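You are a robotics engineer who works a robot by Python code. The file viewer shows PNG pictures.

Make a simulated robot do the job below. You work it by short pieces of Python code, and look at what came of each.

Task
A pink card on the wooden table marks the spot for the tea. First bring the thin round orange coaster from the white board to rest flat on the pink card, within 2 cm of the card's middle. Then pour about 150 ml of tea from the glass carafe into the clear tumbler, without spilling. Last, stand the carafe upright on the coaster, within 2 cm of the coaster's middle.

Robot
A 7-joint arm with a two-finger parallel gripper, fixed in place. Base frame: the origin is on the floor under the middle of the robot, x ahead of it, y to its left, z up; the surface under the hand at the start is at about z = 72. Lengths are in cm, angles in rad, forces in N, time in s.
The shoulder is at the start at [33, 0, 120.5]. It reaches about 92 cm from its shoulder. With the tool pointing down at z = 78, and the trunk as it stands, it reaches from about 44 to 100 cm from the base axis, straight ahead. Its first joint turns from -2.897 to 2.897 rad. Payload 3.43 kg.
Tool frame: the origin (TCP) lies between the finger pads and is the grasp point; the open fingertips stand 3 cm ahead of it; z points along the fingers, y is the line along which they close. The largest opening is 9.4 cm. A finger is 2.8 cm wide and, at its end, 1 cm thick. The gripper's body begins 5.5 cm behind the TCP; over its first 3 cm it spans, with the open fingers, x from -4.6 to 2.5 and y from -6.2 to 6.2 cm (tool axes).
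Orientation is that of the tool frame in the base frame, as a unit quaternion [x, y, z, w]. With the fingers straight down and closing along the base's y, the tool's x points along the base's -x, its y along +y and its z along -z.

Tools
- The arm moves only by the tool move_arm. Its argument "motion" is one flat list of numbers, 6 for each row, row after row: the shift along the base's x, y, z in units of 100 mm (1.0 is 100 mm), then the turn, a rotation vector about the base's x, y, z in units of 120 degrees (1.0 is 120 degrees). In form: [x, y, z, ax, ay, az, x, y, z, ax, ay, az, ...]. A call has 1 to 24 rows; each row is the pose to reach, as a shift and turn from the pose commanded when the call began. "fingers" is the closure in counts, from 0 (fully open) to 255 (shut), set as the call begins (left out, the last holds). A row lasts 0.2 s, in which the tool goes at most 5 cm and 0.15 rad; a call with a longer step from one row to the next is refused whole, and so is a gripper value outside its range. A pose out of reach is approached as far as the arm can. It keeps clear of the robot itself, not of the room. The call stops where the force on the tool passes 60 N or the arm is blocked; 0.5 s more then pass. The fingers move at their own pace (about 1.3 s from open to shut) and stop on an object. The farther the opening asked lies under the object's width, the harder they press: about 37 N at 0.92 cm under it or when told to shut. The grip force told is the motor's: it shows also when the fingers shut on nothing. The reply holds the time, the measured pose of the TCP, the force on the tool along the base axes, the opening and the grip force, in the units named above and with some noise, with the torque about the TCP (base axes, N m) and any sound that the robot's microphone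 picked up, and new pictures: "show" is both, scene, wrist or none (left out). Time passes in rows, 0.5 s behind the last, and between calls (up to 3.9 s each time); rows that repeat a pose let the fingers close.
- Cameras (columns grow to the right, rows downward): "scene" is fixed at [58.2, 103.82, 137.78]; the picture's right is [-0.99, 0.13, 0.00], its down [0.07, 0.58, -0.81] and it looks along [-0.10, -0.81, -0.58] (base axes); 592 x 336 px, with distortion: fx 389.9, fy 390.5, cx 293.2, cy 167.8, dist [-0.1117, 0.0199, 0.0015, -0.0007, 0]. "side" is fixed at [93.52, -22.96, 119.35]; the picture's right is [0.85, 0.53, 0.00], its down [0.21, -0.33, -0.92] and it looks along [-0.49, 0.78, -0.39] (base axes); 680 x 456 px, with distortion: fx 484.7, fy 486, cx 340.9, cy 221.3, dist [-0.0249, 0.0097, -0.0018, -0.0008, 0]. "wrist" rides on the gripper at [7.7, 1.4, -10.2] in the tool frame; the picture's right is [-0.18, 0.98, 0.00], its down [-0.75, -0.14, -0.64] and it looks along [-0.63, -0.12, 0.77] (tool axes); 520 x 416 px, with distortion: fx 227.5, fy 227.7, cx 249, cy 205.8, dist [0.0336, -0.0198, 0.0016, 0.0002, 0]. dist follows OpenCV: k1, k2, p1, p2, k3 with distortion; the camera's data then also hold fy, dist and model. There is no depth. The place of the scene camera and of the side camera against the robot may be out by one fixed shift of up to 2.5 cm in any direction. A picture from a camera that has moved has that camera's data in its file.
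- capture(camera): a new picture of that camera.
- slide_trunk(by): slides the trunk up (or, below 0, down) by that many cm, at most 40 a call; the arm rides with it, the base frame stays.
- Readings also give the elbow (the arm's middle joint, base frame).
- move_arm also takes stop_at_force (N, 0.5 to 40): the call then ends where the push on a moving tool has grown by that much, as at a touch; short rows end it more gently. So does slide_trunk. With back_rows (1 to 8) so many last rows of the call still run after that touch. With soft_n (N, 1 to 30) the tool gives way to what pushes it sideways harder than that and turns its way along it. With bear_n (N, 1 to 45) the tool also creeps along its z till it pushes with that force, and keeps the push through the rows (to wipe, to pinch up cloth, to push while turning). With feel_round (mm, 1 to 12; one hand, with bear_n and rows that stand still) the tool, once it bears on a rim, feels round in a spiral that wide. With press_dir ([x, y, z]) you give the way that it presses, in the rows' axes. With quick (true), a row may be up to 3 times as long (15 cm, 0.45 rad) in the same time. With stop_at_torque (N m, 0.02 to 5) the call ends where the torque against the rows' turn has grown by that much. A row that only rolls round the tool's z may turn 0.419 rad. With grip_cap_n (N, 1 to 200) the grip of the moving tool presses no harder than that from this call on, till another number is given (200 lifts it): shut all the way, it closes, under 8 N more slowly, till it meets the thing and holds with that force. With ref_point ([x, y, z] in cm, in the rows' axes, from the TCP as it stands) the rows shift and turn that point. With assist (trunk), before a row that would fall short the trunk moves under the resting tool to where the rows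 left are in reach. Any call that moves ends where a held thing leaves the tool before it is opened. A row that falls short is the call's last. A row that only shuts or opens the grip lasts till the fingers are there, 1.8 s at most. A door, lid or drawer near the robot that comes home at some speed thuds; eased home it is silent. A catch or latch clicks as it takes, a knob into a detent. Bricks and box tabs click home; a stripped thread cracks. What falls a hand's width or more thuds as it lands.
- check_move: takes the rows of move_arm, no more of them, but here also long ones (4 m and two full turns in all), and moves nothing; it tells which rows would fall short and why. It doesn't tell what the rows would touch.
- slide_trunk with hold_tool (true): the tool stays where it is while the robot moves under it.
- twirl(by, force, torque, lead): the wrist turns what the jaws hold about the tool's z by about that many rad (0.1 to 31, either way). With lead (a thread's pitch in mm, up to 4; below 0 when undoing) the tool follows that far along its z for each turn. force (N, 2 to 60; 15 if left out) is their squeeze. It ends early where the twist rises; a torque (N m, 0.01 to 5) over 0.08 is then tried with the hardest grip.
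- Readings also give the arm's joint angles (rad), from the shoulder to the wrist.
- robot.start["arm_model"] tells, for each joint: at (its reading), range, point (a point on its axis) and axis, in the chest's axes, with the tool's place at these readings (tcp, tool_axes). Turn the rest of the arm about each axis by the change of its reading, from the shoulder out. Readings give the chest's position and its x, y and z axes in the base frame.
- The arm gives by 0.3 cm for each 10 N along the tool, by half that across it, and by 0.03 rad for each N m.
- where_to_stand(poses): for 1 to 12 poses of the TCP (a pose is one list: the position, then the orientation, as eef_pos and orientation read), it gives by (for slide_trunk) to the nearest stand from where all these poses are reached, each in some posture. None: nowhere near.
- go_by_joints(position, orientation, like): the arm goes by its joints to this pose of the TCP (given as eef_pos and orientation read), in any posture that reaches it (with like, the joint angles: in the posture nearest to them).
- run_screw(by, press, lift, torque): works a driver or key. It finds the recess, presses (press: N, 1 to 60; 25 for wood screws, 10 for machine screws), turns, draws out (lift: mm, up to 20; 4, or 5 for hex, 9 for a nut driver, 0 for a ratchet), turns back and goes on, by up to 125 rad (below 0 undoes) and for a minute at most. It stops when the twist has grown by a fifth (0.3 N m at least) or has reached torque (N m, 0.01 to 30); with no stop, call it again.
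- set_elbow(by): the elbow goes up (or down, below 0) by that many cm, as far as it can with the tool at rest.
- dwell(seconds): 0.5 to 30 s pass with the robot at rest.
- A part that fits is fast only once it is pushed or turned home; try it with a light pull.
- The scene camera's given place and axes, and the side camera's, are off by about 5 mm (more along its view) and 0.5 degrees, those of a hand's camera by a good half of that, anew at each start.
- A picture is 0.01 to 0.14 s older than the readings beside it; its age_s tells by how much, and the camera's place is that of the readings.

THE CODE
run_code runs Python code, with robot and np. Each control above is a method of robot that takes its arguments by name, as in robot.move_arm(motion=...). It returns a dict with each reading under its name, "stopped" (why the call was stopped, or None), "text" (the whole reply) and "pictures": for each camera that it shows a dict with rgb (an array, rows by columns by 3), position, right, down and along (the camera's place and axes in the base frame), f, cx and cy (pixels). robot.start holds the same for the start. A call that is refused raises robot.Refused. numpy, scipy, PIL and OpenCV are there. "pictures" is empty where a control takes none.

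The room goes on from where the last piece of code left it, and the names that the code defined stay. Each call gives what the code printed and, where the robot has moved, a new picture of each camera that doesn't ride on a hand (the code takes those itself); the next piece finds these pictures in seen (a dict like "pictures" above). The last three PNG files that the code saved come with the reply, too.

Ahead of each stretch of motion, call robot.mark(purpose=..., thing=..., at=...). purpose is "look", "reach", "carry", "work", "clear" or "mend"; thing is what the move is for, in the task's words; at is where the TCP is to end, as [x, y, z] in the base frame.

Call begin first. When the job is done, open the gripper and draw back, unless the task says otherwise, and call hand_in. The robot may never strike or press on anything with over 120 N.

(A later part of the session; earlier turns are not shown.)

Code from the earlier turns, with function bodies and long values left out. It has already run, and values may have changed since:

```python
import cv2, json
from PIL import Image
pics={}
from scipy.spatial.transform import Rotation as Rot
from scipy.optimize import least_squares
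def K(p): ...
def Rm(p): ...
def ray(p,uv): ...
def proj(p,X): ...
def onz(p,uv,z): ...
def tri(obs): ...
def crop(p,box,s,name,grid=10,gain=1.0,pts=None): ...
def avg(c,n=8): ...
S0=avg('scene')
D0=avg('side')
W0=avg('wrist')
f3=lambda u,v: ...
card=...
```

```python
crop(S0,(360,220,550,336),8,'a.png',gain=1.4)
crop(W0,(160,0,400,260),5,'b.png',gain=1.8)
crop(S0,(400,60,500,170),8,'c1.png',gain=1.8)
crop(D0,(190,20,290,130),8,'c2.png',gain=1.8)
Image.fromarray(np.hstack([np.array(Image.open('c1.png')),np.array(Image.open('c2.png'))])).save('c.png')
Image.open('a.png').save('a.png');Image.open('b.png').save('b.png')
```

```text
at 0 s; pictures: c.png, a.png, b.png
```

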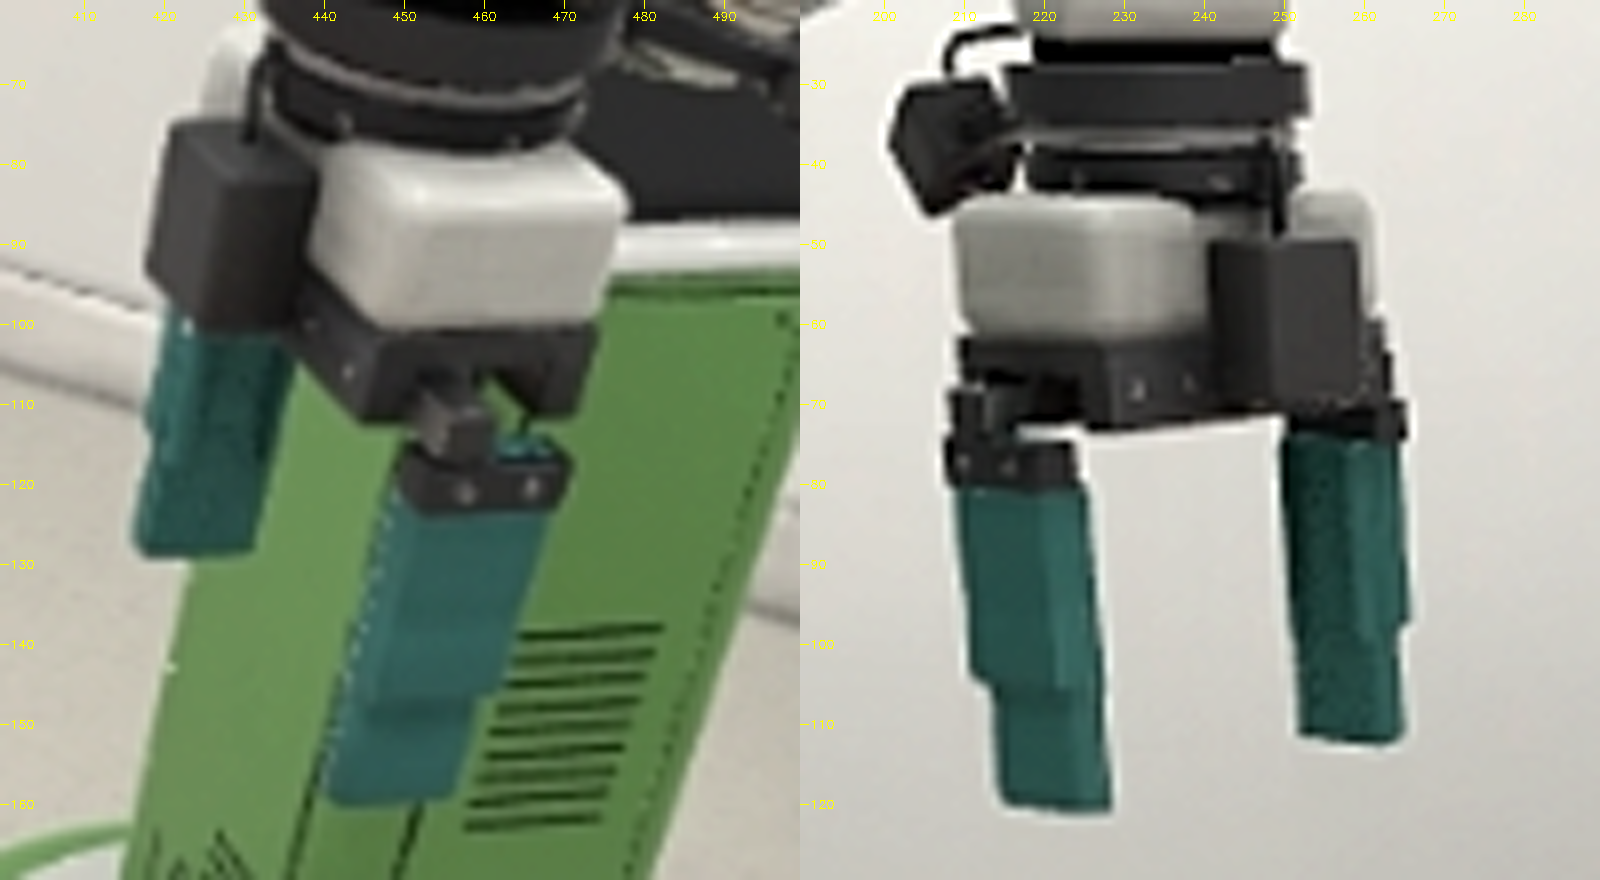

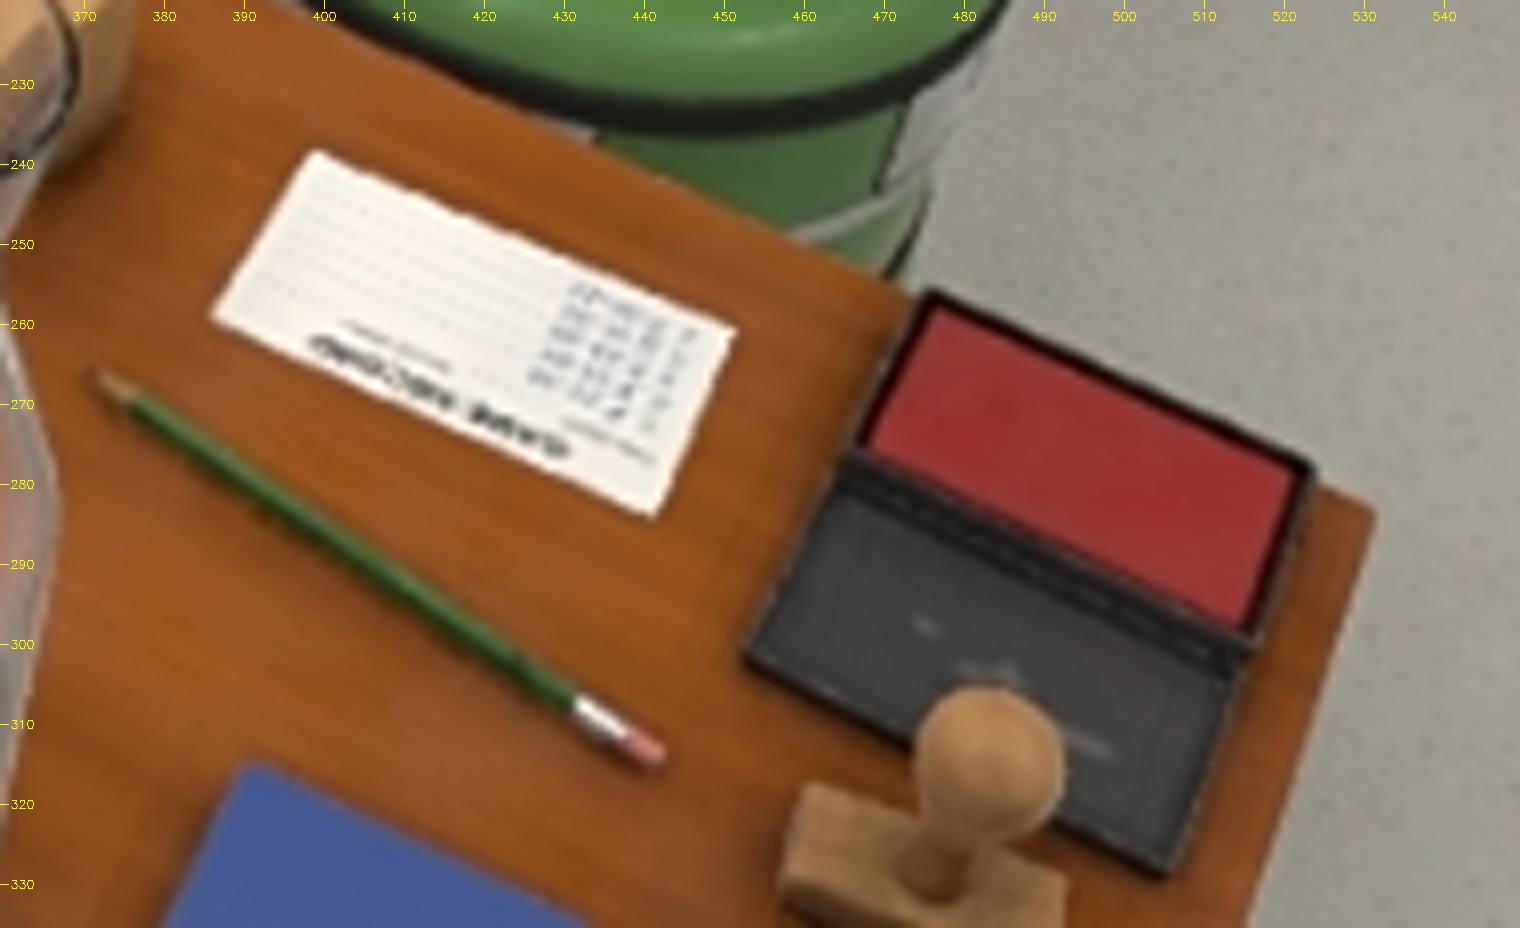

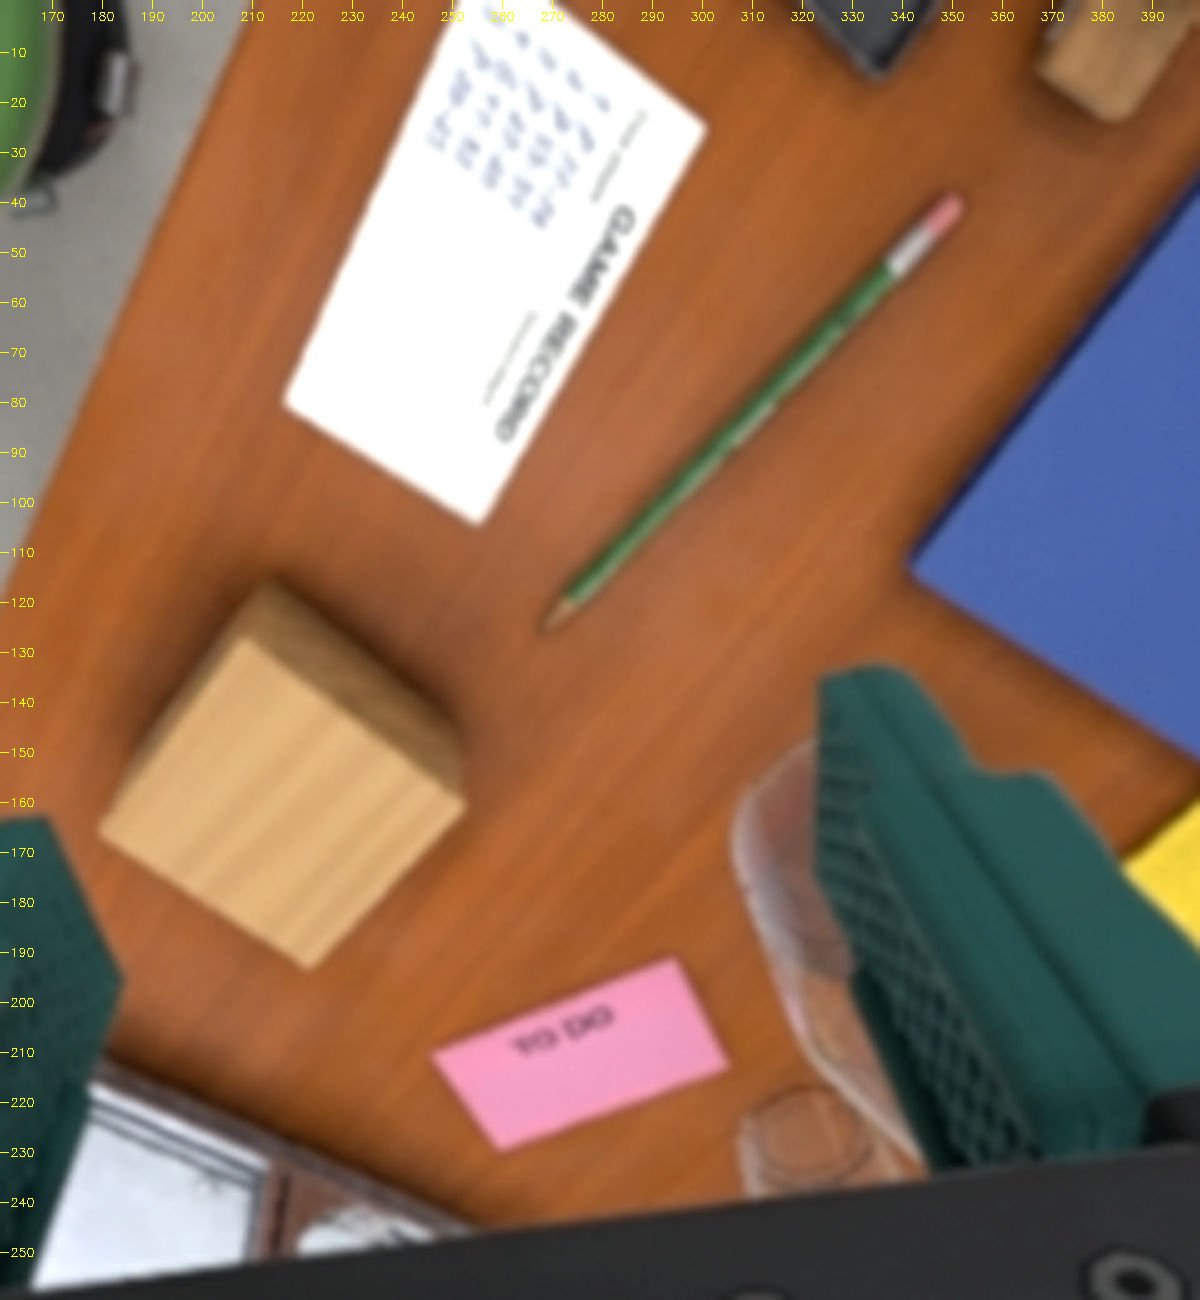

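```python
def cp(x0,y0,s): return lambda X,Y:(x0+X/s-.5,y0+Y/s-.5)
s1=cp(190,190,7); s2=cp(110,130,7); s3=cp(360,220,8); s4=cp(400,60,8)
d1=cp(320,120,7); d2=cp(200,190,9); d3=cp(200,300,5); d4=lambda X,Y:cp(190,20,8)(X-800,Y)
w1=cp(160,0,5)
F={ # name: {cam:uv}, plane tag
'ca':({'S':s1(371,479),'D':d1(505,1320),'W':w1(500,1153)},'t'),
'cb':({'S':s1(596,405),'W':w1(429,1053)},'t'),
'cc':({'S':s1(763,704),'D':d1(320,1050),'W':w1(676,956)},'t'),
'cd':({'S':s1(518,795),'D':d1(580,1085),'W':w1(730,1067)},'t'),
'w1':({'S':s3(314,148),'D':d2(316,652),'W':w1(282,404)},'t'),
'w2':({'S':s3(738,330),'D':d2(268,431)},'t'),
'w3':({'S':s3(655,520),'D':d2(559,396),'W':w1(709,127)},'t'),
'w4':({'S':s3(208,316),'W':w1(480,527)},'t'),
'tc':({'S':s3(1378,511),'D':d2(102,218)},'t'),
'b1':({'S':s1(1087,50),'D':d2(362,700),'W':w1(97,831)},'b'),
'b2':({'S':s1(1321,180),'D':d2(393,497),'W':w1(246,636)},'b'),
'b3':({'D':d2(826,474),'W':w1(467,805)},'b'),
'b4':({'S':s1(912,186),'D':d2(840,682),'W':w1(309,971)},'b'),
'pe':({'S':s3(660,754),'D':d2(820,317),'W':w1(955,200)},None),
'pt':({'S':s3(88,372),'W':w1(543,630)},None),
'nb':({'S':s3(247,760),'D':d2(1123,378),'W':w1(912,568)},None),
'ink1':({'S':s3(933,302),'D':d2(153,322)},None),
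'ink2':({'S':s3(1296,475),'D':d2(152,195)},None),
'sc1':({'S':s2(1252,326),'D':d3(184,223)},None),
'sc2':({'S':s2(879,668),'D':d3(889,93)},None),
'g1':({'S':s2(833,416),'D':d3(712,353)},'w'),
'g2':({'S':s2(617,297),'D':d3(825,688)},'w'),
'g3':({'S':s2(547,346),'D':d3(979,657)},'w'),
'g4':({'S':s2(217,546),'D':d3(1554,551)},'w'),
'pc':({'S':s2(288,510),'D':d3(1443,514)},None),
}
# fingertips (end-face centres), known
tcp=np.array([26.36,47.7,104.81])
FT=[('S',s4(195,550),tcp+[0,-5.15,-3]),('S',s4(389,797),tcp+[0,5.15,-3]),('D',d4(1055,807),tcp+[0,-5.15,-3]),('D',d4(1352,739),tcp+[0,5.15,-3])]
base={'S':S0,'D':D0,'W':W0}
def adj(p,x):
    q=dict(p);R=Rm(p)@Rot.from_rotvec(x[3:6]).as_matrix().T
    q['position']=np.array(p['position'])+x[:3];q['right'],q['down'],q['along']=R;return q
names=list(F)
X0=np.array([tri([(base[c],u) for c,u in F[n][0].items()])[0] for n in names])
def res(x):
    cams={c:adj(base[c],x[6*i:6*i+6]) for i,c in enumerate('SDW')}
    sh=x[18:21];pl=dict(zip('tbw',x[21:24]));X=x[24:].reshape(-1,3);r=[]
    for n,P in zip(names,X):
        for c,u in F[n][0].items(): r+=list((proj(cams[c],P)-u)/.4)
        if F[n][1]: r.append((P[2]-pl[F[n][1]])/.04)
    for c,u,P in FT: r+=list((proj(cams[c],P)-u)/.7)
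    r+=list((x[0:3]-sh)/.4)+list((x[6:9]-sh)/.4)+list(sh/1.3)+list(x[12:15]/.25)
    r+=list(x[3:6]/.007)+list(x[9:12]/.007)+list(x[15:18]/.005)
    return np.array(r)
sol=least_squares(res,np.r_[np.zeros(21),72,78,74,X0.ravel()],loss='soft_l1')
x=sol.x;np.set_printoptions(precision=2,suppress=True,linewidth=160)
print(sol.cost,x[:18].reshape(3,6)*[1,1,1,57,57,57],x[18:24])
for n,P in zip(names,x[24:].reshape(-1,3)):print(n,P)
xS,xD,xW=x[:6],x[6:12],x[12:18]
S=adj(S0,xS);D=adj(D0,xD);W=adj(W0,xW)
for c,u,P in FT: print(proj({'S':S,'D':D}[c],P)-u)
print(np.abs(res(x)).max())
```

```text
15.78410113907471 [[ 1.4  -0.52  0.41 -0.02  0.42  0.08]
 [ 1.35 -0.35  0.15  0.07  0.24  0.08]
 [ 0.25 -0.15 -0.12 -0.05  0.05 -0.08]] [ 1.33 -0.41  0.27 71.92 77.98 74.68]
ca [62.96 43.83 71.94]
cb [55.54 41.43 71.91]
cc [51.76 53.89 71.93]
cd [59.13 56.14 71.92]
w1 [26.31 42.22 71.92]
w2 [16.54 50.69 71.93]
w3 [21.66 56.53 71.92]
w4 [31.36 48.08 71.93]
tc [ 1.43 59.38 71.9 ]
b1 [37.52 32.68 77.98]
b2 [31.51 40.17 77.99]
b3 [38.89 46.2  77.99]
b4 [45.06 38.65 77.97]
pe [24.76 63.64 72.38]
pt [35.35 49.8  72.22]
nb [35.27 62.88 73.28]
ink1 [11.5  51.76 73.5 ]
ink2 [ 4.22 58.84 73.26]
sc1 [49.72 18.61 74.88]
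sc2 [64.23 36.   74.76]
g1 [66.01 22.28 74.69]
g2 [74.54 13.73 74.7 ]
g3 [77.14 16.5  74.68]
g4 [87.84 27.12 74.68]
pc [85.25 26.21 75.31]
[0.15 0.34]
[-0.47 -0.59]
[ 0.52 -0.  ]
[-0.43  0.24]
2.1749846913189685
at 0 s; pictures: none, as the robot has not moved
```

```python
def circfit(P):
    A=np.c_[2*P[:,:2],np.ones(len(P))];s=np.linalg.lstsq(A,(P[:,:2]**2).sum(1),rcond=None)[0]
    r=np.sqrt(s[2]+s[0]**2+s[1]**2);return s[:2],r,np.std(np.linalg.norm(P[:,:2]-s[:2],axis=1))
def orange_contour(p,seed,s=4,box=45):
    u0,v0=int(seed[0])-box,int(seed[1])-box;u0=max(u0,0);v0=max(v0,0)
    c=cv2.resize(p['rgb'][v0:v0+2*box,u0:u0+2*box],None,fx=s,fy=s,interpolation=cv2.INTER_CUBIC).astype(float)
    b=c[...,2]+c[...,1]; sx,sy=int((seed[0]-u0)*s),int((seed[1]-v0)*s)
    th=(b[sy,sx]+np.percentile(b,75))/2
    m=(b<th).astype(np.uint8);m=cv2.morphologyEx(m,cv2.MORPH_OPEN,cv2.getStructuringElement(cv2.MORPH_ELLIPSE,(6*s+1,6*s+1)))
    n,l=cv2.connectedComponents(m);m=(l==l[sy,sx]).astype(np.uint8)
    ct=max(cv2.findContours(m,cv2.RETR_EXTERNAL,cv2.CHAIN_APPROX_NONE)[0],key=len)[:,0]
    return (ct+.5)/s-.5+[u0,v0]
ct=orange_contour(D,(417,391))
for z in (74.7,74.85,75.0): print(z,circfit(onz(D,ct,z)))
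crop(D,(380,360,455,420),16,'a.png',gain=1.4,pts=ct[::8])
# posts
print('post1',onz(D,d3(703,130),74.7),onz(D,d3(748,132),74.7),onz(D,d3(782,125),74.7))
print('post2',onz(D,f3(1800,872),74.7),onz(D,f3(1840,880),74.7))
print('post3',onz(S,f3(345,410),74.7),onz(S,f3(358,405),74.7))
print('board corners',onz(D,d3(80,190),74.7),onz(S,s2(1365,325),74.7),onz(S,f3(500,342),74.7))
print('table edge',onz(D,f3(595,1360),71.9),onz(D,f3(1550,571),71.9),onz(D,f3(2039,865),71.9))
print('dispenser',tri([(S,s2(43,682)),(D,f3(1595,732))]),tri([(S,s2(120,742)),(D,f3(1595,732))]),tri([(S,s2(43,682)),(D,f3(1637,763))]),tri([(S,s2(465,425)),(D,f3(1368,795))]),tri([(S,s2(530,470)),(D,f3(1345,763))]))
print('spray',onz(D,f3(1357,630),71.9))
# rims
def fitrim(obs,x0):
    def r(x):
        t=np.linspace(0,2*np.pi,1440);C=np.c_[x[0]+x[3]*np.cos(t),x[1]+x[3]*np.sin(t),np.full_like(t,x[2])];o=[]
        for p,pts in obs:
            U=proj(p,C);T=np.gradient(U,axis=0);N=np.c_[T[:,1],-T[:,0]];N/=np.linalg.norm(N,axis=1)[:,None]
            for u in pts:
                i=np.argmin(((U-u)**2).sum(1));o.append((u-U[i])@N[i])
        return o
    s=least_squares(r,x0,diff_step=1e-4);return s.x,np.std(s.fun)
TS=[s1(*a) for a in[(133,765),(150,700),(200,645),(290,608),(370,618),(425,660),(445,715),(430,775),(380,832),(310,862),(245,868),(180,845),(145,805)]]
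TD=[d1(*a) for a in[(699,795),(715,768),(760,743),(900,745),(960,775),(984,810),(960,840),(870,854),(780,846),(720,822)]]
print('tumbler rim',fitrim([(S,TS),(D,TD)],[65,60,80,3.7]))
CS=[s1(*a) for a in[(926,255),(945,195),(1000,150),(1080,133),(1160,150),(1230,200),(1256,265),(1235,325),(1180,362),(1110,375),(1030,360),(960,320)]]
CD=[d1(*a) for a in[(416,140),(400,155),(350,163),(290,167),(385,120),(320,114)]]
print('carafe rim',fitrim([(S,CS),(D,CD)],[48,62,96,3.3]))
```

```text
74.7 (array([76.51, 24.12]), np.float64(3.4853122767680516), np.float64(0.04407478897217089))
74.85 (array([76.57, 23.96]), np.float64(3.4736426763749177), np.float64(0.04392721677954249))
75.0 (array([76.64, 23.8 ]), np.float64(3.461973075984632), np.float64(0.04377964458691468))
post1 [60.12 31.12 74.7 ] [61.39 31.78 74.7 ] [62.11 32.68 74.7 ]
post2 [93.98 64.78 74.7 ] [96.12 65.01 74.7 ]
post3 [103.16  -9.42  74.7 ] [101.97 -10.33  74.7 ]
board corners [45.68 18.28 74.7 ] [45.36 18.88 74.7 ] [ 88.38 -23.22  74.7 ]
table edge [57.65  3.33 71.9 ] [ 65.59 121.78  71.9 ] [106.99  79.29  71.9 ]
dispenser (array([84.56, 48.5 , 88.22]), [array([ 4.9, -0.3]), array([ 6.1, -0.4])]) (array([83.42, 49.98, 87.26]), [array([-0.4,  0. ]), array([-0.4,  0. ])]) (array([86.03, 47.42, 87.24]), [array([-0.2,  0. ]), array([-0.3,  0. ])]) (array([75.78, 37.31, 87.15]), [array([-0.1,  0. ]), array([-0.2, -0. ])]) (array([73.62, 39.8 , 87.23]), [array([-0.4,  0.1]), array([-0.5, -0.1])])
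spray [54.85 95.9  71.9 ]
tumbler rim (array([64.78, 60.05, 80.87,  3.92]), np.float64(0.4012690968397095))
carafe rim (array([45.99, 61.47, 96.84,  3.65]), np.float64(0.3413466212013616))
at 0 s; pictures: a.png
```

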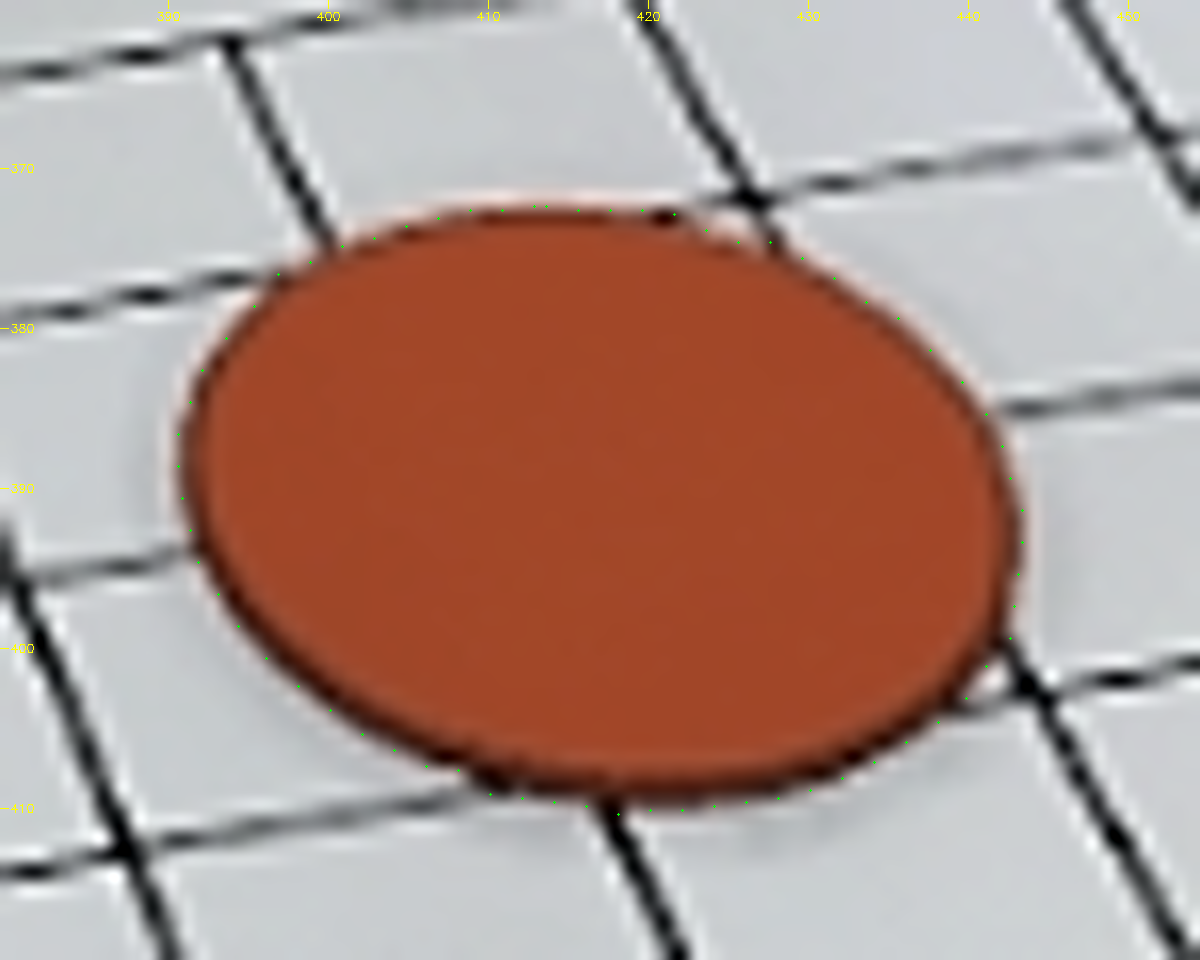

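```python
AM=robot.start['arm_model'];q_at=np.array(AM['at']);AX=np.array(AM['axis']);AX/=np.linalg.norm(AX,axis=1)[:,None];PT=np.array(AM['point']);RNG=np.array(AM['range'])
T0=np.array(AM['tcp']);R0=np.array(AM['tool_axes']).T
CH=np.array([33.07,0.03,120.42])
def rod(a,t):
    Kx=np.array([[0,-a[2],a[1]],[a[2],0,-a[0]],[-a[1],a[0],0]]);return np.eye(3)+np.sin(t)*Kx+(1-np.cos(t))*Kx@Kx
def fk(q,ch=None):
    ch=CH if ch is None else ch
    R=np.eye(3);t=np.zeros(3);P=[];A=[]
    for i in range(7):
        P.append(R@PT[i]+t+ch);A.append(R@AX[i])
        Ri=rod(AX[i],q[i]-q_at[i]);t=t+R@(PT[i]-Ri@PT[i]);R=R@Ri
    return R@T0+t+ch,R@R0,np.array(P),np.array(A)
def jac(q,ch=None):
    p,R,P,A=fk(q,ch);return np.vstack([np.cross(A,p-P).T/100,A.T])
p,R,P,A=fk(np.zeros(7));print(p,R,P,A,sep='\n')
r=robot.check_move(motion=[1.5,-2.5,0,0,0,0, 5.0,-2.4,-1.8,0,0,0.2]);print(r)
print(robot.where_to_stand(poses=[[76.6,24,77.7,0,1,0,0]]))
# carafe outline
cc=np.array([45.99,61.47])
def rz_from_sil(p,uv,c):
    d=ray(p,uv);o=np.array(p['position']);n=np.array([-d[1],d[0]]);n/=np.linalg.norm(n)
    t=(c-o[:2])@d[:2]/(d[:2]@d[:2]);return abs((c-o[:2])@n),o[2]+t*d[2]
for a in [(419,140),(405,175),(390,230),(375,290),(375,340),(385,390),(410,460),(435,520),(446,580),(444,700),(440,800),(436,890),(126,600),(125,750),(127,900)]:
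    print(a,np.round(rz_from_sil(D,d1(*a),cc),2))
Dv=avg('side',30);Dv=adj(Dv,xD);Sv=adj(avg('scene',30),xS)
crop(Dv,(330,125,395,265),10,'a.png',gain=1.6)
```

```text
[33.08 -6.43 29.95]
[[-1.  0.  0.]
 [ 0.  1.  0.]
 [-0.  0. -1.]]
[[ 33.07   0.01 130.44]
 [ 33.07   0.01 120.44]
 [ 33.08   0.02 109.31]
 [ 36.83   0.02  83.34]
 [ 33.08   0.03  72.82]
 [ 33.08  -6.43  50.45]
 [ 33.08  -6.43  43.45]]
[[ 0.  0. -1.]
 [-0. -1. -0.]
 [ 0.  0. -1.]
 [-0. -1. -0.]
 [ 0.  0. -1.]
 [-0. -1. -0.]
 [ 0.  0. -1.]]
{'stopped': None, 'text': "would fall short: row 1, 2 (row 1: the arm would meet the robot's body; short by 3.7 cm and 0.0 rad; another posture of the arm reaches the last pose; with assist the robot looks for a place from which the rows are in reach)", 'would fall short': "row 1, 2 (row 1: the arm would meet the robot's body; short by 3.7 cm and 0.0 rad; another posture of the arm reaches the last pose; with assist the robot looks for a place from which the rows are in reach)", 'pictures': {}}
{'stopped': None, 'text': 'by: 0.0', 'by': 0.0, 'pictures': {}}
(419, 140) [ 3.74 96.84]
(405, 175) [ 3.36 95.8 ]
(390, 230) [ 2.96 94.15]
(375, 290) [ 2.56 92.33]
(375, 340) [ 2.6 90.8]
(385, 390) [ 2.93 89.26]
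(410, 460) [ 3.74 87.09]
(435, 520) [ 4.54 85.21]
(446, 580) [ 4.94 83.29]
(444, 700) [ 5.   79.33]
(440, 800) [ 4.98 75.94]
(436, 890) [ 4.94 72.82]
(126, 600) [ 4.88 82.51]
(125, 750) [ 4.94 77.5 ]
(127, 900) [ 4.9 72.3]
at 0 s; pictures: scene, side, a.png
```

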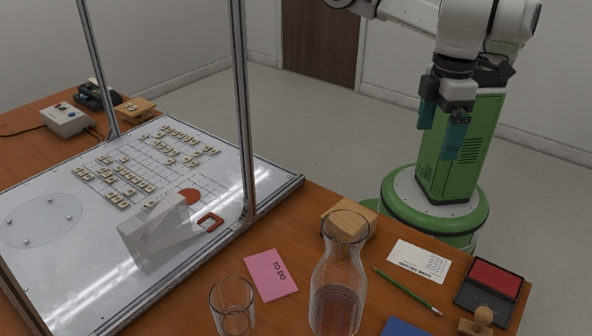

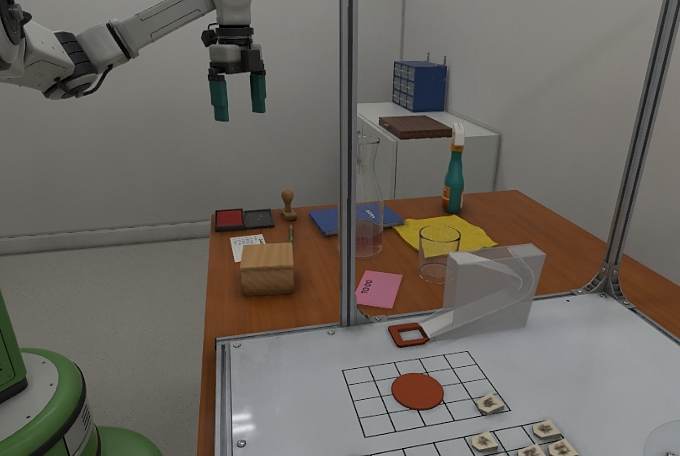

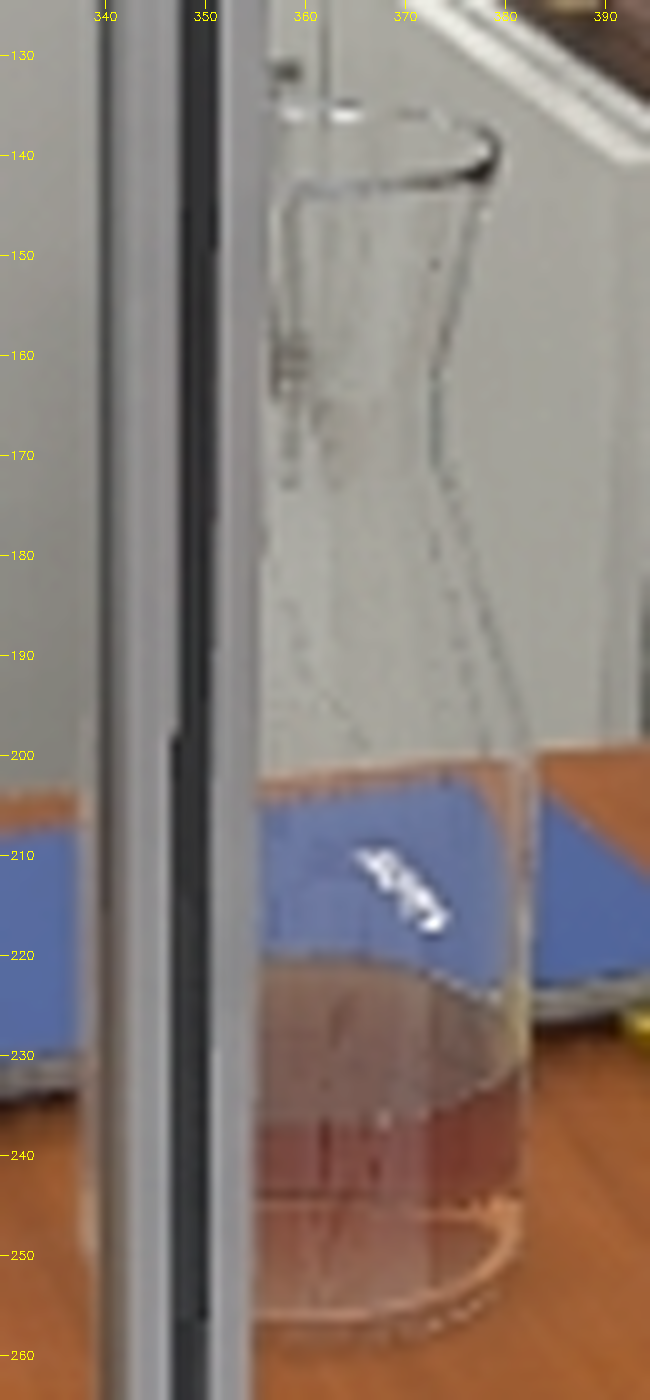

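```python
q0=np.array(robot.start['joint angles'])
def skel(q,ch=None):
    p,R,P,A=fk(q,ch)
    sh=P[1]; e3=sh+A[2]*((P[3]-sh)@A[2]); e5=P[4]+A[4]*((P[3]-P[4])@A[4]); w5=P[4]+A[4]*((P[5]-P[4])@A[4])
    return dict(sh=sh,e3=e3,el=P[3],e5=e5,w5=w5,w=P[5],tcp=p,R=R,A=A,P=P)
k=skel(q0);print(k)
def draw(p,k,name,s=3,gain=1.3):
    c=cv2.resize(np.clip(p['rgb']*gain,0,255).astype(np.uint8),None,fx=s,fy=s,interpolation=cv2.INTER_CUBIC)
    pts=[k[n] for n in('sh','e3','el','e5','w5','w','tcp')]
    U=((proj(p,np.array(pts))+.5)*s).astype(int)
    for a,b in zip(U[:-1],U[1:]):cv2.line(c,tuple(map(int,a)),tuple(map(int,b)),(255,0,0),1)
    for X,u in zip(pts,U):
        cv2.circle(c,tuple(map(int,u)),int(5*p['f']*s/((X-p['position'])@p['along'])),(0,255,255),1)
    return c
a=draw(Dv,k,'');b=draw(Sv,k,'')
Image.fromarray(np.vstack([a[:450,:1100],b[:520,676:1776]])).save('a.png')
for z in (100,110,120,125,130): print(z,proj(S,[60.7,32.4,z]),proj(D,[60.7,32.4,z]),proj(S,[102.5,-10.5,z]),proj(D,[95,66,z]))
print(tri([(S,f3(720,0)),(D,f3(1047,0))]),tri([(S,f3(745,600)),(D,f3(1045,850))]))
for zz in (80,100,118):
    print(zz,proj(S,[60.7,32.4,zz])*3+1,proj(D,[60.7,32.4,zz])*3+1)
```

```text
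{'sh': array([ 33.07,   0.01, 120.44]), 'e3': array([  4.82,  22.01, 110.74]), 'el': array([  6.59,  24.95, 112.26]), 'e5': array([  3.88,  27.4 , 111.4 ]), 'w5': array([ 21.28,  51.57, 125.35]), 'w': array([ 26.53,  47.8 , 125.34]), 'tcp': array([ 26.49,  47.78, 104.84]), 'R': array([[-1.,  0., -0.],
       [ 0.,  1., -0.],
       [ 0., -0., -1.]]), 'A': array([[ 0.  ,  0.  , -1.  ],
       [ 0.61,  0.79,  0.  ],
       [-0.76,  0.59, -0.26],
       [ 0.45,  0.19, -0.88],
       [ 0.53,  0.73,  0.42],
       [ 0.81, -0.58, -0.  ],
       [-0.  , -0.  , -1.  ]]), 'P': array([[ 33.07,   0.01, 130.44],
       [ 33.07,   0.01, 120.44],
       [ 24.59,   6.61, 117.53],
       [  6.59,  24.95, 112.26],
       [  9.45,  35.13, 115.86],
       [ 26.53,  47.8 , 125.34],
       [ 26.52,  47.8 , 118.34]])}
100 [242.98 120.71] [347.89 170.1 ] [97.44 59.88] [639.6  151.35]
110 [239.69  74.4 ] [348.07  96.93] [88.73 25.73] [654.72  87.02]
120 [236.1  21.4] [348.23  14.73] [ 79.6  -11.32] [671.35  15.76]
125 [234.2   -7.84] [348.32 -30.24] [ 74.88 -30.99] [680.34 -22.84]
130 [232.23 -39.01] [348.39 -78.09] [ 70.06 -51.44] [689.87 -63.67]
(array([ 60.12,  32.79, 122.74]), [array([-1.2,  6.3]), array([-2.7, -9. ])]) (array([60.38, 34.06, 80.8 ]), [array([ 2.1, -1.3]), array([3.3, 1.5])])
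80 [747.02 590.65] [1043.59  883.12]
100 [729.95 363.14] [1044.67  511.29]
118 [711.52  98.72] [1045.61   96.88]
at 0 s; pictures: a.png
```

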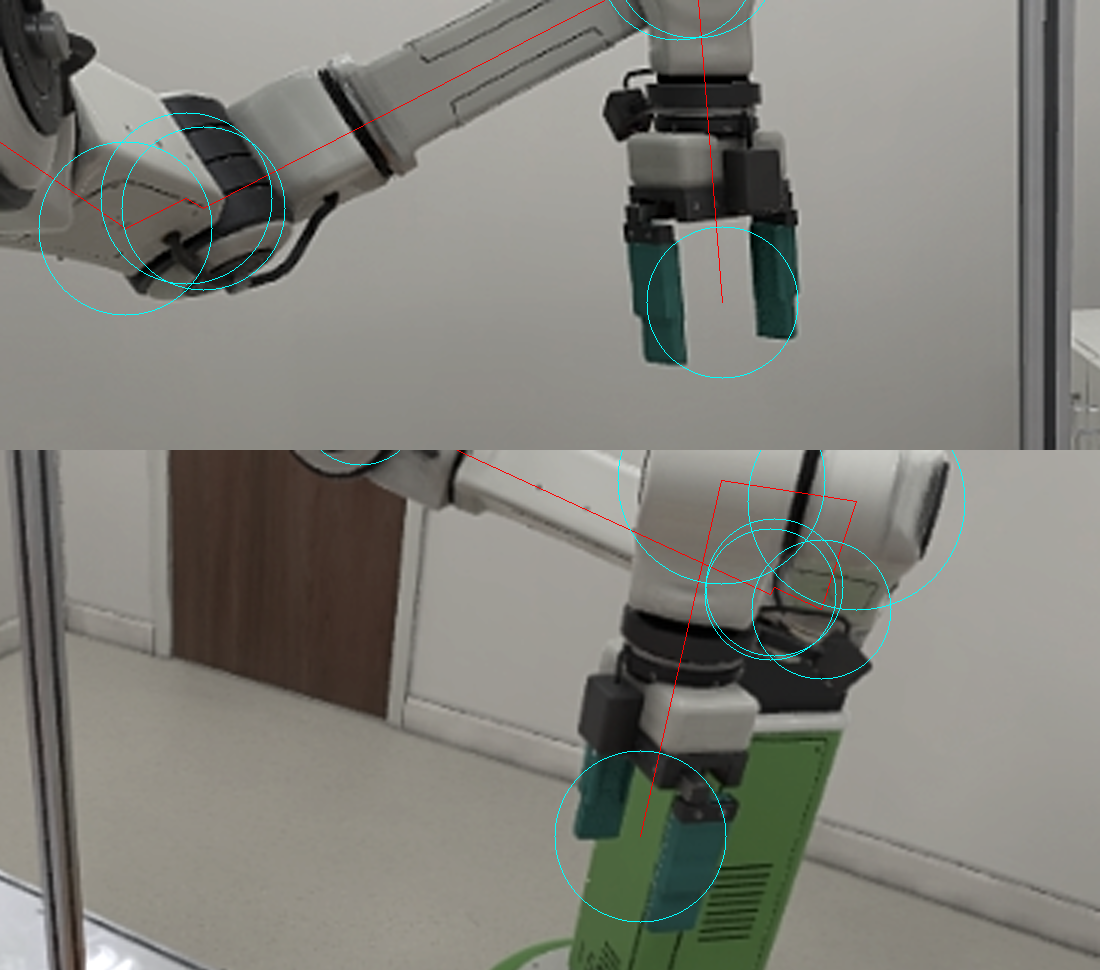

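```python
def Rdown(h):  # tool down, heading h deg (camera on the side opposite to the heading)
    return Rot.from_euler('z',h,degrees=True).as_matrix()@np.diag([-1.,1,-1])
def Rtool(h,pitch,roll=0): # pitch 0 = down, 90 = level along heading; roll about tool z
    return Rot.from_euler('z',h,degrees=True).as_matrix()@Rot.from_euler('y',-pitch,degrees=True).as_matrix()@np.diag([-1.,1,-1])@Rot.from_euler('z',roll,degrees=True).as_matrix()
def perr(q,p,R,ch):
    p1,R1,_,_=fk(q,ch);return np.r_[(p-p1)/100,Rot.from_matrix(R@R1.T).as_rotvec()]
def ik(q,p,R,ch,it=40,lim=True):
    q=q.copy()
    for i in range(it):
        e=perr(q,p,R,ch)
        if np.linalg.norm(e)<1e-5:break
        J=jac(q,ch);free=np.ones(7,bool)
        for _ in range(3):
            Jf=J*free;dq=Jf.T@np.linalg.solve(Jf@Jf.T+1e-4*np.eye(6),e)
            bad=((q+dq<RNG[:,0])&(q<=RNG[:,0]+1e-6)|(q+dq>RNG[:,1])&(q>=RNG[:,1]-1e-6))&free
            if not(lim and bad.any()):break
            free&=~bad
        dq*=min(1,.3/np.abs(dq).max());q+=dq
        if lim:q=np.clip(q,RNG[:,0],RNG[:,1])
    return q,np.linalg.norm(perr(q,p,R,ch))
def balls(q,ch):
    k=skel(q,ch);B=[];R=k['R'];t=k['tcp']
    def cap(a,b,r,n,nm):
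        for s in np.linspace(0,1,n):B.append((*(a+(b-a)*s),r,nm))
    cap(k['sh'],k['e3'],6,10,0);cap(k['el']-2*k['A'][3],k['el']+2*k['A'][3],6,2,1);cap(k['e5'],k['w5'],4.8,12,2);cap(k['w5'],k['w'],5.3,3,3)
    cap(k['w'],t-R[:,2]*11,4.8,4,4);cap(t+R@[-.5,-3.5,-8.5],t+R@[-.5,3.5,-8.5],4.2,3,5);cap(t+R@[7.7,1.4,-11],t+R@[7.7,1.4,-12],2.6,1,6)
    for s in(-1,1):cap(t+R@[0,s*5.4,-5],t+R@[0,s*5.2,1.6],1.5,4,7)
    return np.array(B)
LN=['upper','elbow','fore','wrist','flange','body','cam','finger']
POST=np.array([60.5,32.6]);POST3=np.array([102.5,-10.5]);POST2=np.array([95,66.])
def segd(P,a,b):
    t=np.clip((P-a)@(b-a)/((b-a)@(b-a)),0,1);return np.linalg.norm(P-a-t[:,None]*(b-a),axis=1)
def clear(q,ch):
    B=balls(q,ch);d=np.linalg.norm(B[:,:2]-POST,axis=1)-B[:,3]-1.4;i=d.argmin()
    # unseen top frame: anything above z=124 on the lines between posts
    h=np.minimum(segd(B[:,:2],POST,POST3),segd(B[:,:2],POST,POST2));d2=np.hypot(np.maximum(h-1,0),np.maximum(124-B[:,2],0))-B[:,3]
    d3=np.linalg.norm(B[:,:2],axis=1)-B[:,3]
    return round(d[i],1),LN[int(B[i,4])],round(d2.min(),1),round(d3.min(),1)
def swivel(q,ch):
    k=skel(q,ch);a=k['w']-k['sh'];a/=np.linalg.norm(a);up=np.array([0,0,1.])-a*a[2];up/=np.linalg.norm(up);lf=np.cross(up,a);e=k['el']-k['sh']
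    return np.degrees(np.arctan2(e@lf,e@up))
def family(q,p,R,ch,n=400):
    out=[]
    for sg in(1,-1):
        qq=q.copy();prev=None
        for i in range(n):
            v=np.linalg.svd(jac(qq,ch))[2][-1]
            if prev is None: v=v*sg*np.sign(v[0]+1e-9)
            elif v@prev<0:v=-v
            prev=v;qq,e=ik(qq+.05*v,p,R,ch,lim=False)
            if (qq<RNG[:,0]).any() or (qq>RNG[:,1]).any():break
            out.append(qq)
        if sg==1:out=out[::-1]
    return out
for dz in(0,10,17,21):
    ch=CH+[0,0,dz]
    for nm,p,R in[('coaster',np.array([76.57,23.96,77.7]),Rdown(30)),('card',np.array([57.35,48.8,75]),Rdown(45))]:
        q,e=ik(np.array([-1.2,1.2,1.0,1.2,-1,-1.2,0]),p,R,ch,100)
        print(dz,nm,e<1e-4)
        if e>1e-4:continue
        last=999
        for qq in family(q,p,R,ch,150):
            s=swivel(qq,ch)
            if abs(s-last)>22: last=s;print('   ',int(s),qq,skel(qq,ch)['el'].round(0),*clear(qq,ch))
print(swivel(q0,CH))
```

```text
1.12 -1.46 -0.65] [ 45.  31. 104.] -5.4 fore 17.6 27.1
    80 [-1.25  1.36  1.95  1.4  -1.42 -1.17 -0.74] [ 48.  33. 111.] -4.4 fore 9.3 27.1
    57 [-1.1   1.6   2.3   1.4  -1.76 -0.86 -0.73] [ 52.  32. 119.] -4.7 fore 1.1 27.1
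0 card True
    -33 [-0.75  1.7  -2.55  1.56  1.81 -0.6   1.33] [ 59.  27. 122.] -5.4 fore -3.3 27.1
    -57 [-0.56  1.54 -2.27  1.57  1.53 -0.87  1.37] [ 63.  22. 117.] -5.4 fore 1.0 27.1
    -81 [-0.44  1.33 -2.01  1.56  1.31 -1.14  1.32] [ 64.  18. 110.] -5.0 fore 7.6 27.1
    -104 [-0.38  1.09 -1.75  1.54  1.09 -1.4   1.22] [ 62.  16. 103.] -3.4 fore 15.3 27.1
    -126 [-0.4   0.87 -1.47  1.51  0.86 -1.61  1.08] [58. 15. 97.] -1.2 fore 22.6 27.1
    -148 [-0.54  0.66 -1.09  1.47  0.58 -1.77  0.88] [52. 15. 92.] 2.0 fore 26.0 27.1
    -171 [-0.88  0.52 -0.52  1.4   0.26 -1.85  0.63] [45. 18. 90.] 5.9 fore 26.0 27.1
    179 [-1.08  0.5  -0.23  1.37  0.11 -1.86  0.52] [42. 19. 90.] 7.5 fore 26.0 27.1
    156 [-1.51  0.58  0.47  1.28 -0.26 -1.81  0.26] [36. 23. 91.] 8.5 body 26.0 27.1
    134 [-1.73  0.77  0.99  1.21 -0.62 -1.67  0.04] [32. 27. 95.] 8.5 body 26.0 26.6
    111 [-1.8   0.99  1.41  1.16 -0.98 -1.48 -0.12] [ 30.  31. 101.] 8.5 body 26.0 26.2
    88 [-1.77  1.23  1.8   1.13 -1.35 -1.23 -0.22] [ 30.  35. 107.] 8.5 body 26.0 26.5
    66 [-1.67  1.45  2.18  1.12 -1.74 -0.97 -0.23] [ 33.  37. 114.] 8.5 body 21.5 26.9
10 coaster True
    -42 [-0.07  1.53 -2.56  1.6   1.45 -0.59  1.23] [ 70.   5. 126.] 7.1 wrist 3.1 27.1
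    -65 [ 0.12  1.36 -2.3   1.59  1.27 -0.87  1.14] [ 69.  -1. 120.] 6.7 wrist 9.4 27.1
    -89 [ 0.25  1.14 -2.05  1.58  1.09 -1.14  1.02] [ 66.  -5. 113.] 6.1 wrist 15.9 27.1
    -112 [ 0.32  0.9  -1.8   1.55  0.89 -1.38  0.86] [ 61.  -6. 107.] 5.5 wrist 19.7 27.1
    -136 [ 0.3   0.65 -1.49  1.51  0.65 -1.57  0.65] [ 56.  -3. 101.] 5.1 wrist 20.6 27.1
    -159 [ 0.07  0.44 -1.01  1.46  0.37 -1.69  0.41] [51.  2. 98.] 5.2 wrist 20.7 27.1
    179 [-0.45  0.34 -0.25  1.4   0.09 -1.73  0.18] [47.  8. 97.] 4.3 fore 20.9 27.1
    156 [-1.04  0.44  0.62  1.32 -0.25 -1.68 -0.08] [44. 15. 98.] 2.1 fore 20.9 27.1
    134 [-1.26  0.65  1.15  1.26 -0.58 -1.56 -0.31] [ 44.  21. 102.] -0.8 fore 20.8 27.1
    110 [-1.29  0.9   1.55  1.2  -0.92 -1.36 -0.5 ] [ 45.  27. 107.] -3.4 fore 15.3 27.1
    88 [-1.22  1.13  1.9   1.17 -1.25 -1.12 -0.62] [ 48.  30. 113.] -5.3 fore 8.1 27.1
    64 [-1.08  1.35  2.27  1.16 -1.63 -0.85 -0.66] [ 52.  30. 120.] -5.4 fore 0.9 27.1
10 card True
    -37 [-0.79  1.44 -2.55  1.29  1.75 -0.59  1.27] [ 57.  27. 122.] -4.3 fore -2.9 27.1
    -61 [-0.63  1.3  -2.29  1.29  1.46 -0.82  1.28] [ 60.  23. 118.] -4.6 fore 0.9 27.1
    -84 [-0.53  1.14 -2.04  1.28  1.23 -1.03  1.22] [ 60.  20. 113.] -3.6 fore 5.8 27.1
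    -106 [-0.48  0.96 -1.78  1.26  1.01 -1.23  1.11] [ 58.  17. 108.] -1.9 fore 11.5 27.1
    -129 [-0.5   0.76 -1.46  1.22  0.77 -1.39  0.96] [ 54.  16. 104.] 0.6 fore 17.4 27.1
    -152 [-0.65  0.6  -1.03  1.16  0.5  -1.51  0.78] [ 49.  16. 101.] 3.6 fore 22.3 27.1
    -174 [-0.96  0.5  -0.46  1.1   0.21 -1.56  0.58] [ 44.  18. 100.] 6.6 fore 25.3 27.1
    178 [-1.08  0.5  -0.26  1.08  0.12 -1.56  0.52] [ 42.  19. 100.] 7.5 fore 25.9 27.1
    156 [-1.43  0.56  0.39  1.   -0.2  -1.52  0.32] [ 38.  22. 101.] 8.5 body 26.0 27.1
    132 [-1.64  0.71  0.95  0.92 -0.57 -1.41  0.13] [ 34.  26. 104.] 8.5 body 26.0 27.0
    110 [-1.69  0.89  1.4   0.86 -0.94 -1.26  0.  ] [ 33.  30. 108.] 8.5 body 24.6 26.8
    88 [-1.66  1.08  1.82  0.83 -1.34 -1.07 -0.08] [ 34.  32. 112.] 8.5 body 21.2 27.0
    65 [-1.56  1.25  2.26  0.83 -1.81 -0.85 -0.08] [ 36.  34. 116.] 8.5 body 16.9 27.1
17 coaster True
    -46 [-0.09  1.34 -2.55  1.38  1.44 -0.58  1.14] [ 68.   5. 126.] 6.7 wrist 3.7 27.1
    -68 [ 0.06  1.2  -2.31  1.37  1.25 -0.82  1.06] [ 67.   1. 122.] 6.3 wrist 9.0 27.1
    -91 [ 0.18  1.02 -2.07  1.35  1.06 -1.04  0.94] [ 64.  -2. 117.] 5.8 wrist 14.2 27.1
    -115 [ 0.24  0.8  -1.79  1.32  0.84 -1.24  0.77] [ 59.  -3. 111.] 5.3 wrist 18.1 27.1
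    -137 [ 0.21  0.6  -1.47  1.28  0.61 -1.39  0.59] [ 55.  -1. 107.] 5.1 wrist 19.7 27.1
    -159 [ 0.    0.43 -0.99  1.23  0.36 -1.48  0.39] [ 51.   3. 105.] 5.2 wrist 20.4 27.1
    179 [-0.44  0.36 -0.29  1.17  0.1  -1.51  0.18] [ 47.   8. 104.] 4.4 fore 20.5 27.1
    156 [-0.95  0.43  0.53  1.09 -0.21 -1.47 -0.04] [ 45.  14. 105.] 2.6 fore 20.0 27.1
    133 [-1.17  0.61  1.09  1.03 -0.54 -1.37 -0.24] [ 45.  19. 108.] 0.3 fore 17.8 27.1
    110 [-1.2   0.82  1.53  0.97 -0.9  -1.2  -0.41] [ 47.  24. 112.] -2.1 fore 11.7 27.1
    87 [-1.13  1.01  1.9   0.93 -1.26 -1.01 -0.51] [ 49.  26. 117.] -3.7 fore 5.9 27.1
    65 [-1.01  1.19  2.29  0.92 -1.67 -0.78 -0.53] [ 53.  27. 121.] -4.1 fore 1.4 27.1
17 card True
    -33 [-0.88  1.24 -2.56  0.96  1.9  -0.58  1.06] [ 53.  28. 122.] -1.2 fore -0.4 27.1
    -56 [-0.76  1.15 -2.32  0.98  1.59 -0.73  1.12] [ 55.  25. 120.] -2.0 fore 1.7 27.1
    -78 [-0.68  1.04 -2.09  0.97  1.34 -0.88  1.09] [ 55.  22. 117.] -1.6 fore 4.6 27.1
    -103 [-0.63  0.9  -1.8   0.95  1.09 -1.04  1.01] [ 54.  20. 114.] -0.2 fore 8.4 27.1
    -126 [-0.66  0.76 -1.49  0.91  0.85 -1.16  0.9 ] [ 51.  19. 111.] 1.6 fore 12.1 27.1
    -148 [-0.76  0.65 -1.11  0.85  0.61 -1.24  0.76] [ 48.  19. 109.] 3.8 fore 15.3 27.1
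    -171 [-0.95  0.58 -0.64  0.78  0.35 -1.29  0.62] [ 45.  20. 108.] 6.1 fore 17.6 27.1
    178 [-1.06  0.57 -0.4   0.75  0.22 -1.29  0.55] [ 43.  21. 108.] 7.1 fore 18.2 27.1
    154 [-1.29  0.61  0.15  0.66 -0.09 -1.26  0.4 ] [ 40.  23. 109.] 8.5 body 19.1 27.1
    132 [-1.43  0.69  0.65  0.57 -0.43 -1.19  0.28] [ 39.  25. 111.] 8.5 body 19.0 27.1
    108 [-1.49  0.82  1.2   0.49 -0.89 -1.07  0.19] [ 39.  28. 113.] 8.5 body 17.6 27.1
    85 [-1.47  0.96  1.82  0.44 -1.5  -0.92  0.15] [ 40.  29. 116.] 8.5 body 14.6 27.1
    63 [-1.4   1.1   2.48  0.48 -2.22 -0.76  0.18] [ 41.  31. 118.] 8.5 body 11.8 27.1
21 coaster True
    -45 [-0.14  1.23 -2.55  1.22  1.5  -0.56  1.05] [ 66.   7. 126.] 6.2 wrist 3.8 27.1
    -69 [ 0.01  1.11 -2.3   1.21  1.27 -0.77  0.98] [ 65.   3. 123.] 6.0 wrist 8.6 27.1
    -92 [ 0.11  0.94 -2.05  1.19  1.06 -0.97  0.87] [ 62.   0. 118.] 5.6 wrist 13.2 27.1
    -115 [ 0.16  0.77 -1.77  1.15  0.85 -1.14  0.72] [ 59.  -0. 114.] 5.2 wrist 16.5 27.1
    -137 [ 0.12  0.59 -1.43  1.11  0.62 -1.27  0.55] [ 55.   1. 111.] 5.1 wrist 18.3 27.1
    -160 [-0.09  0.45 -0.94  1.05  0.36 -1.35  0.36] [ 51.   5. 109.] 5.3 wrist 19.1 27.1
    178 [-0.45  0.39 -0.3   0.99  0.12 -1.37  0.19] [ 48.   9. 108.] 4.4 fore 19.1 27.1
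    156 [-0.86  0.44  0.41  0.92 -0.18 -1.34 -0.  ] [ 47.  13. 109.] 2.9 fore 18.3 27.1
    133 [-1.07  0.59  0.99  0.85 -0.52 -1.24 -0.18] [ 47.  18. 112.] 0.9 fore 15.2 27.1
    110 [-1.11  0.77  1.45  0.78 -0.88 -1.1  -0.32] [ 48.  22. 115.] -0.9 fore 10.1 27.1
    87 [-1.05  0.94  1.88  0.74 -1.29 -0.93 -0.41] [ 51.  24. 119.] -2.1 fore 5.6 27.1
    65 [-0.95  1.09  2.31  0.74 -1.77 -0.73 -0.41] [ 54.  24. 122.] -2.2 fore 1.6 27.1
21 card True
    4 [-1.05  1.04 -2.55  0.5   2.24 -0.66  0.72] [ 46.  27. 120.] 4.6 fore 5.5 27.1
    -18 [-0.99  1.04 -2.45  0.57  2.05 -0.67  0.79] [ 48.  27. 120.] 3.3 fore 4.6 27.1
    -42 [-0.93  1.02 -2.3   0.61  1.82 -0.71  0.86] [ 49.  26. 120.] 2.2 fore 4.5 27.1
    -65 [-0.88  0.97 -2.12  0.63  1.6  -0.78  0.88] [ 49.  25. 119.] 1.8 fore 5.5 27.1
    -87 [-0.85  0.91 -1.93  0.62  1.39 -0.85  0.87] [ 49.  24. 118.] 2.0 fore 7.2 27.1
    -110 [-0.84  0.85 -1.71  0.59  1.21 -0.92  0.83] [ 49.  23. 117.] 2.7 fore 8.4 27.1
    -132 [-0.87  0.79 -1.49  0.55  1.04 -0.97  0.77] [ 47.  23. 116.] 3.6 fore 9.6 27.1
    -156 [-0.92  0.75 -1.26  0.5   0.88 -1.    0.71] [ 46.  23. 115.] 4.6 fore 10.6 27.1
    179 [-0.98  0.74 -1.06  0.44  0.77 -1.01  0.65] [ 45.  24. 115.] 5.5 fore 11.1 27.1
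    152 [-1.04  0.74 -0.91  0.37  0.69 -1.    0.6 ] [ 44.  25. 116.] 6.3 fore 11.3 27.1
    120 [-1.09  0.77 -0.88  0.29  0.7  -0.97  0.57] [ 43.  26. 116.] 6.8 fore 11.2 27.1
    98 [-1.11  0.81 -1.1   0.21  0.94 -0.92  0.56] [ 43.  27. 117.] 6.9 fore 11.3 27.1
115.70120091597687
at 0 s; pictures: none, as the robot has not moved
```

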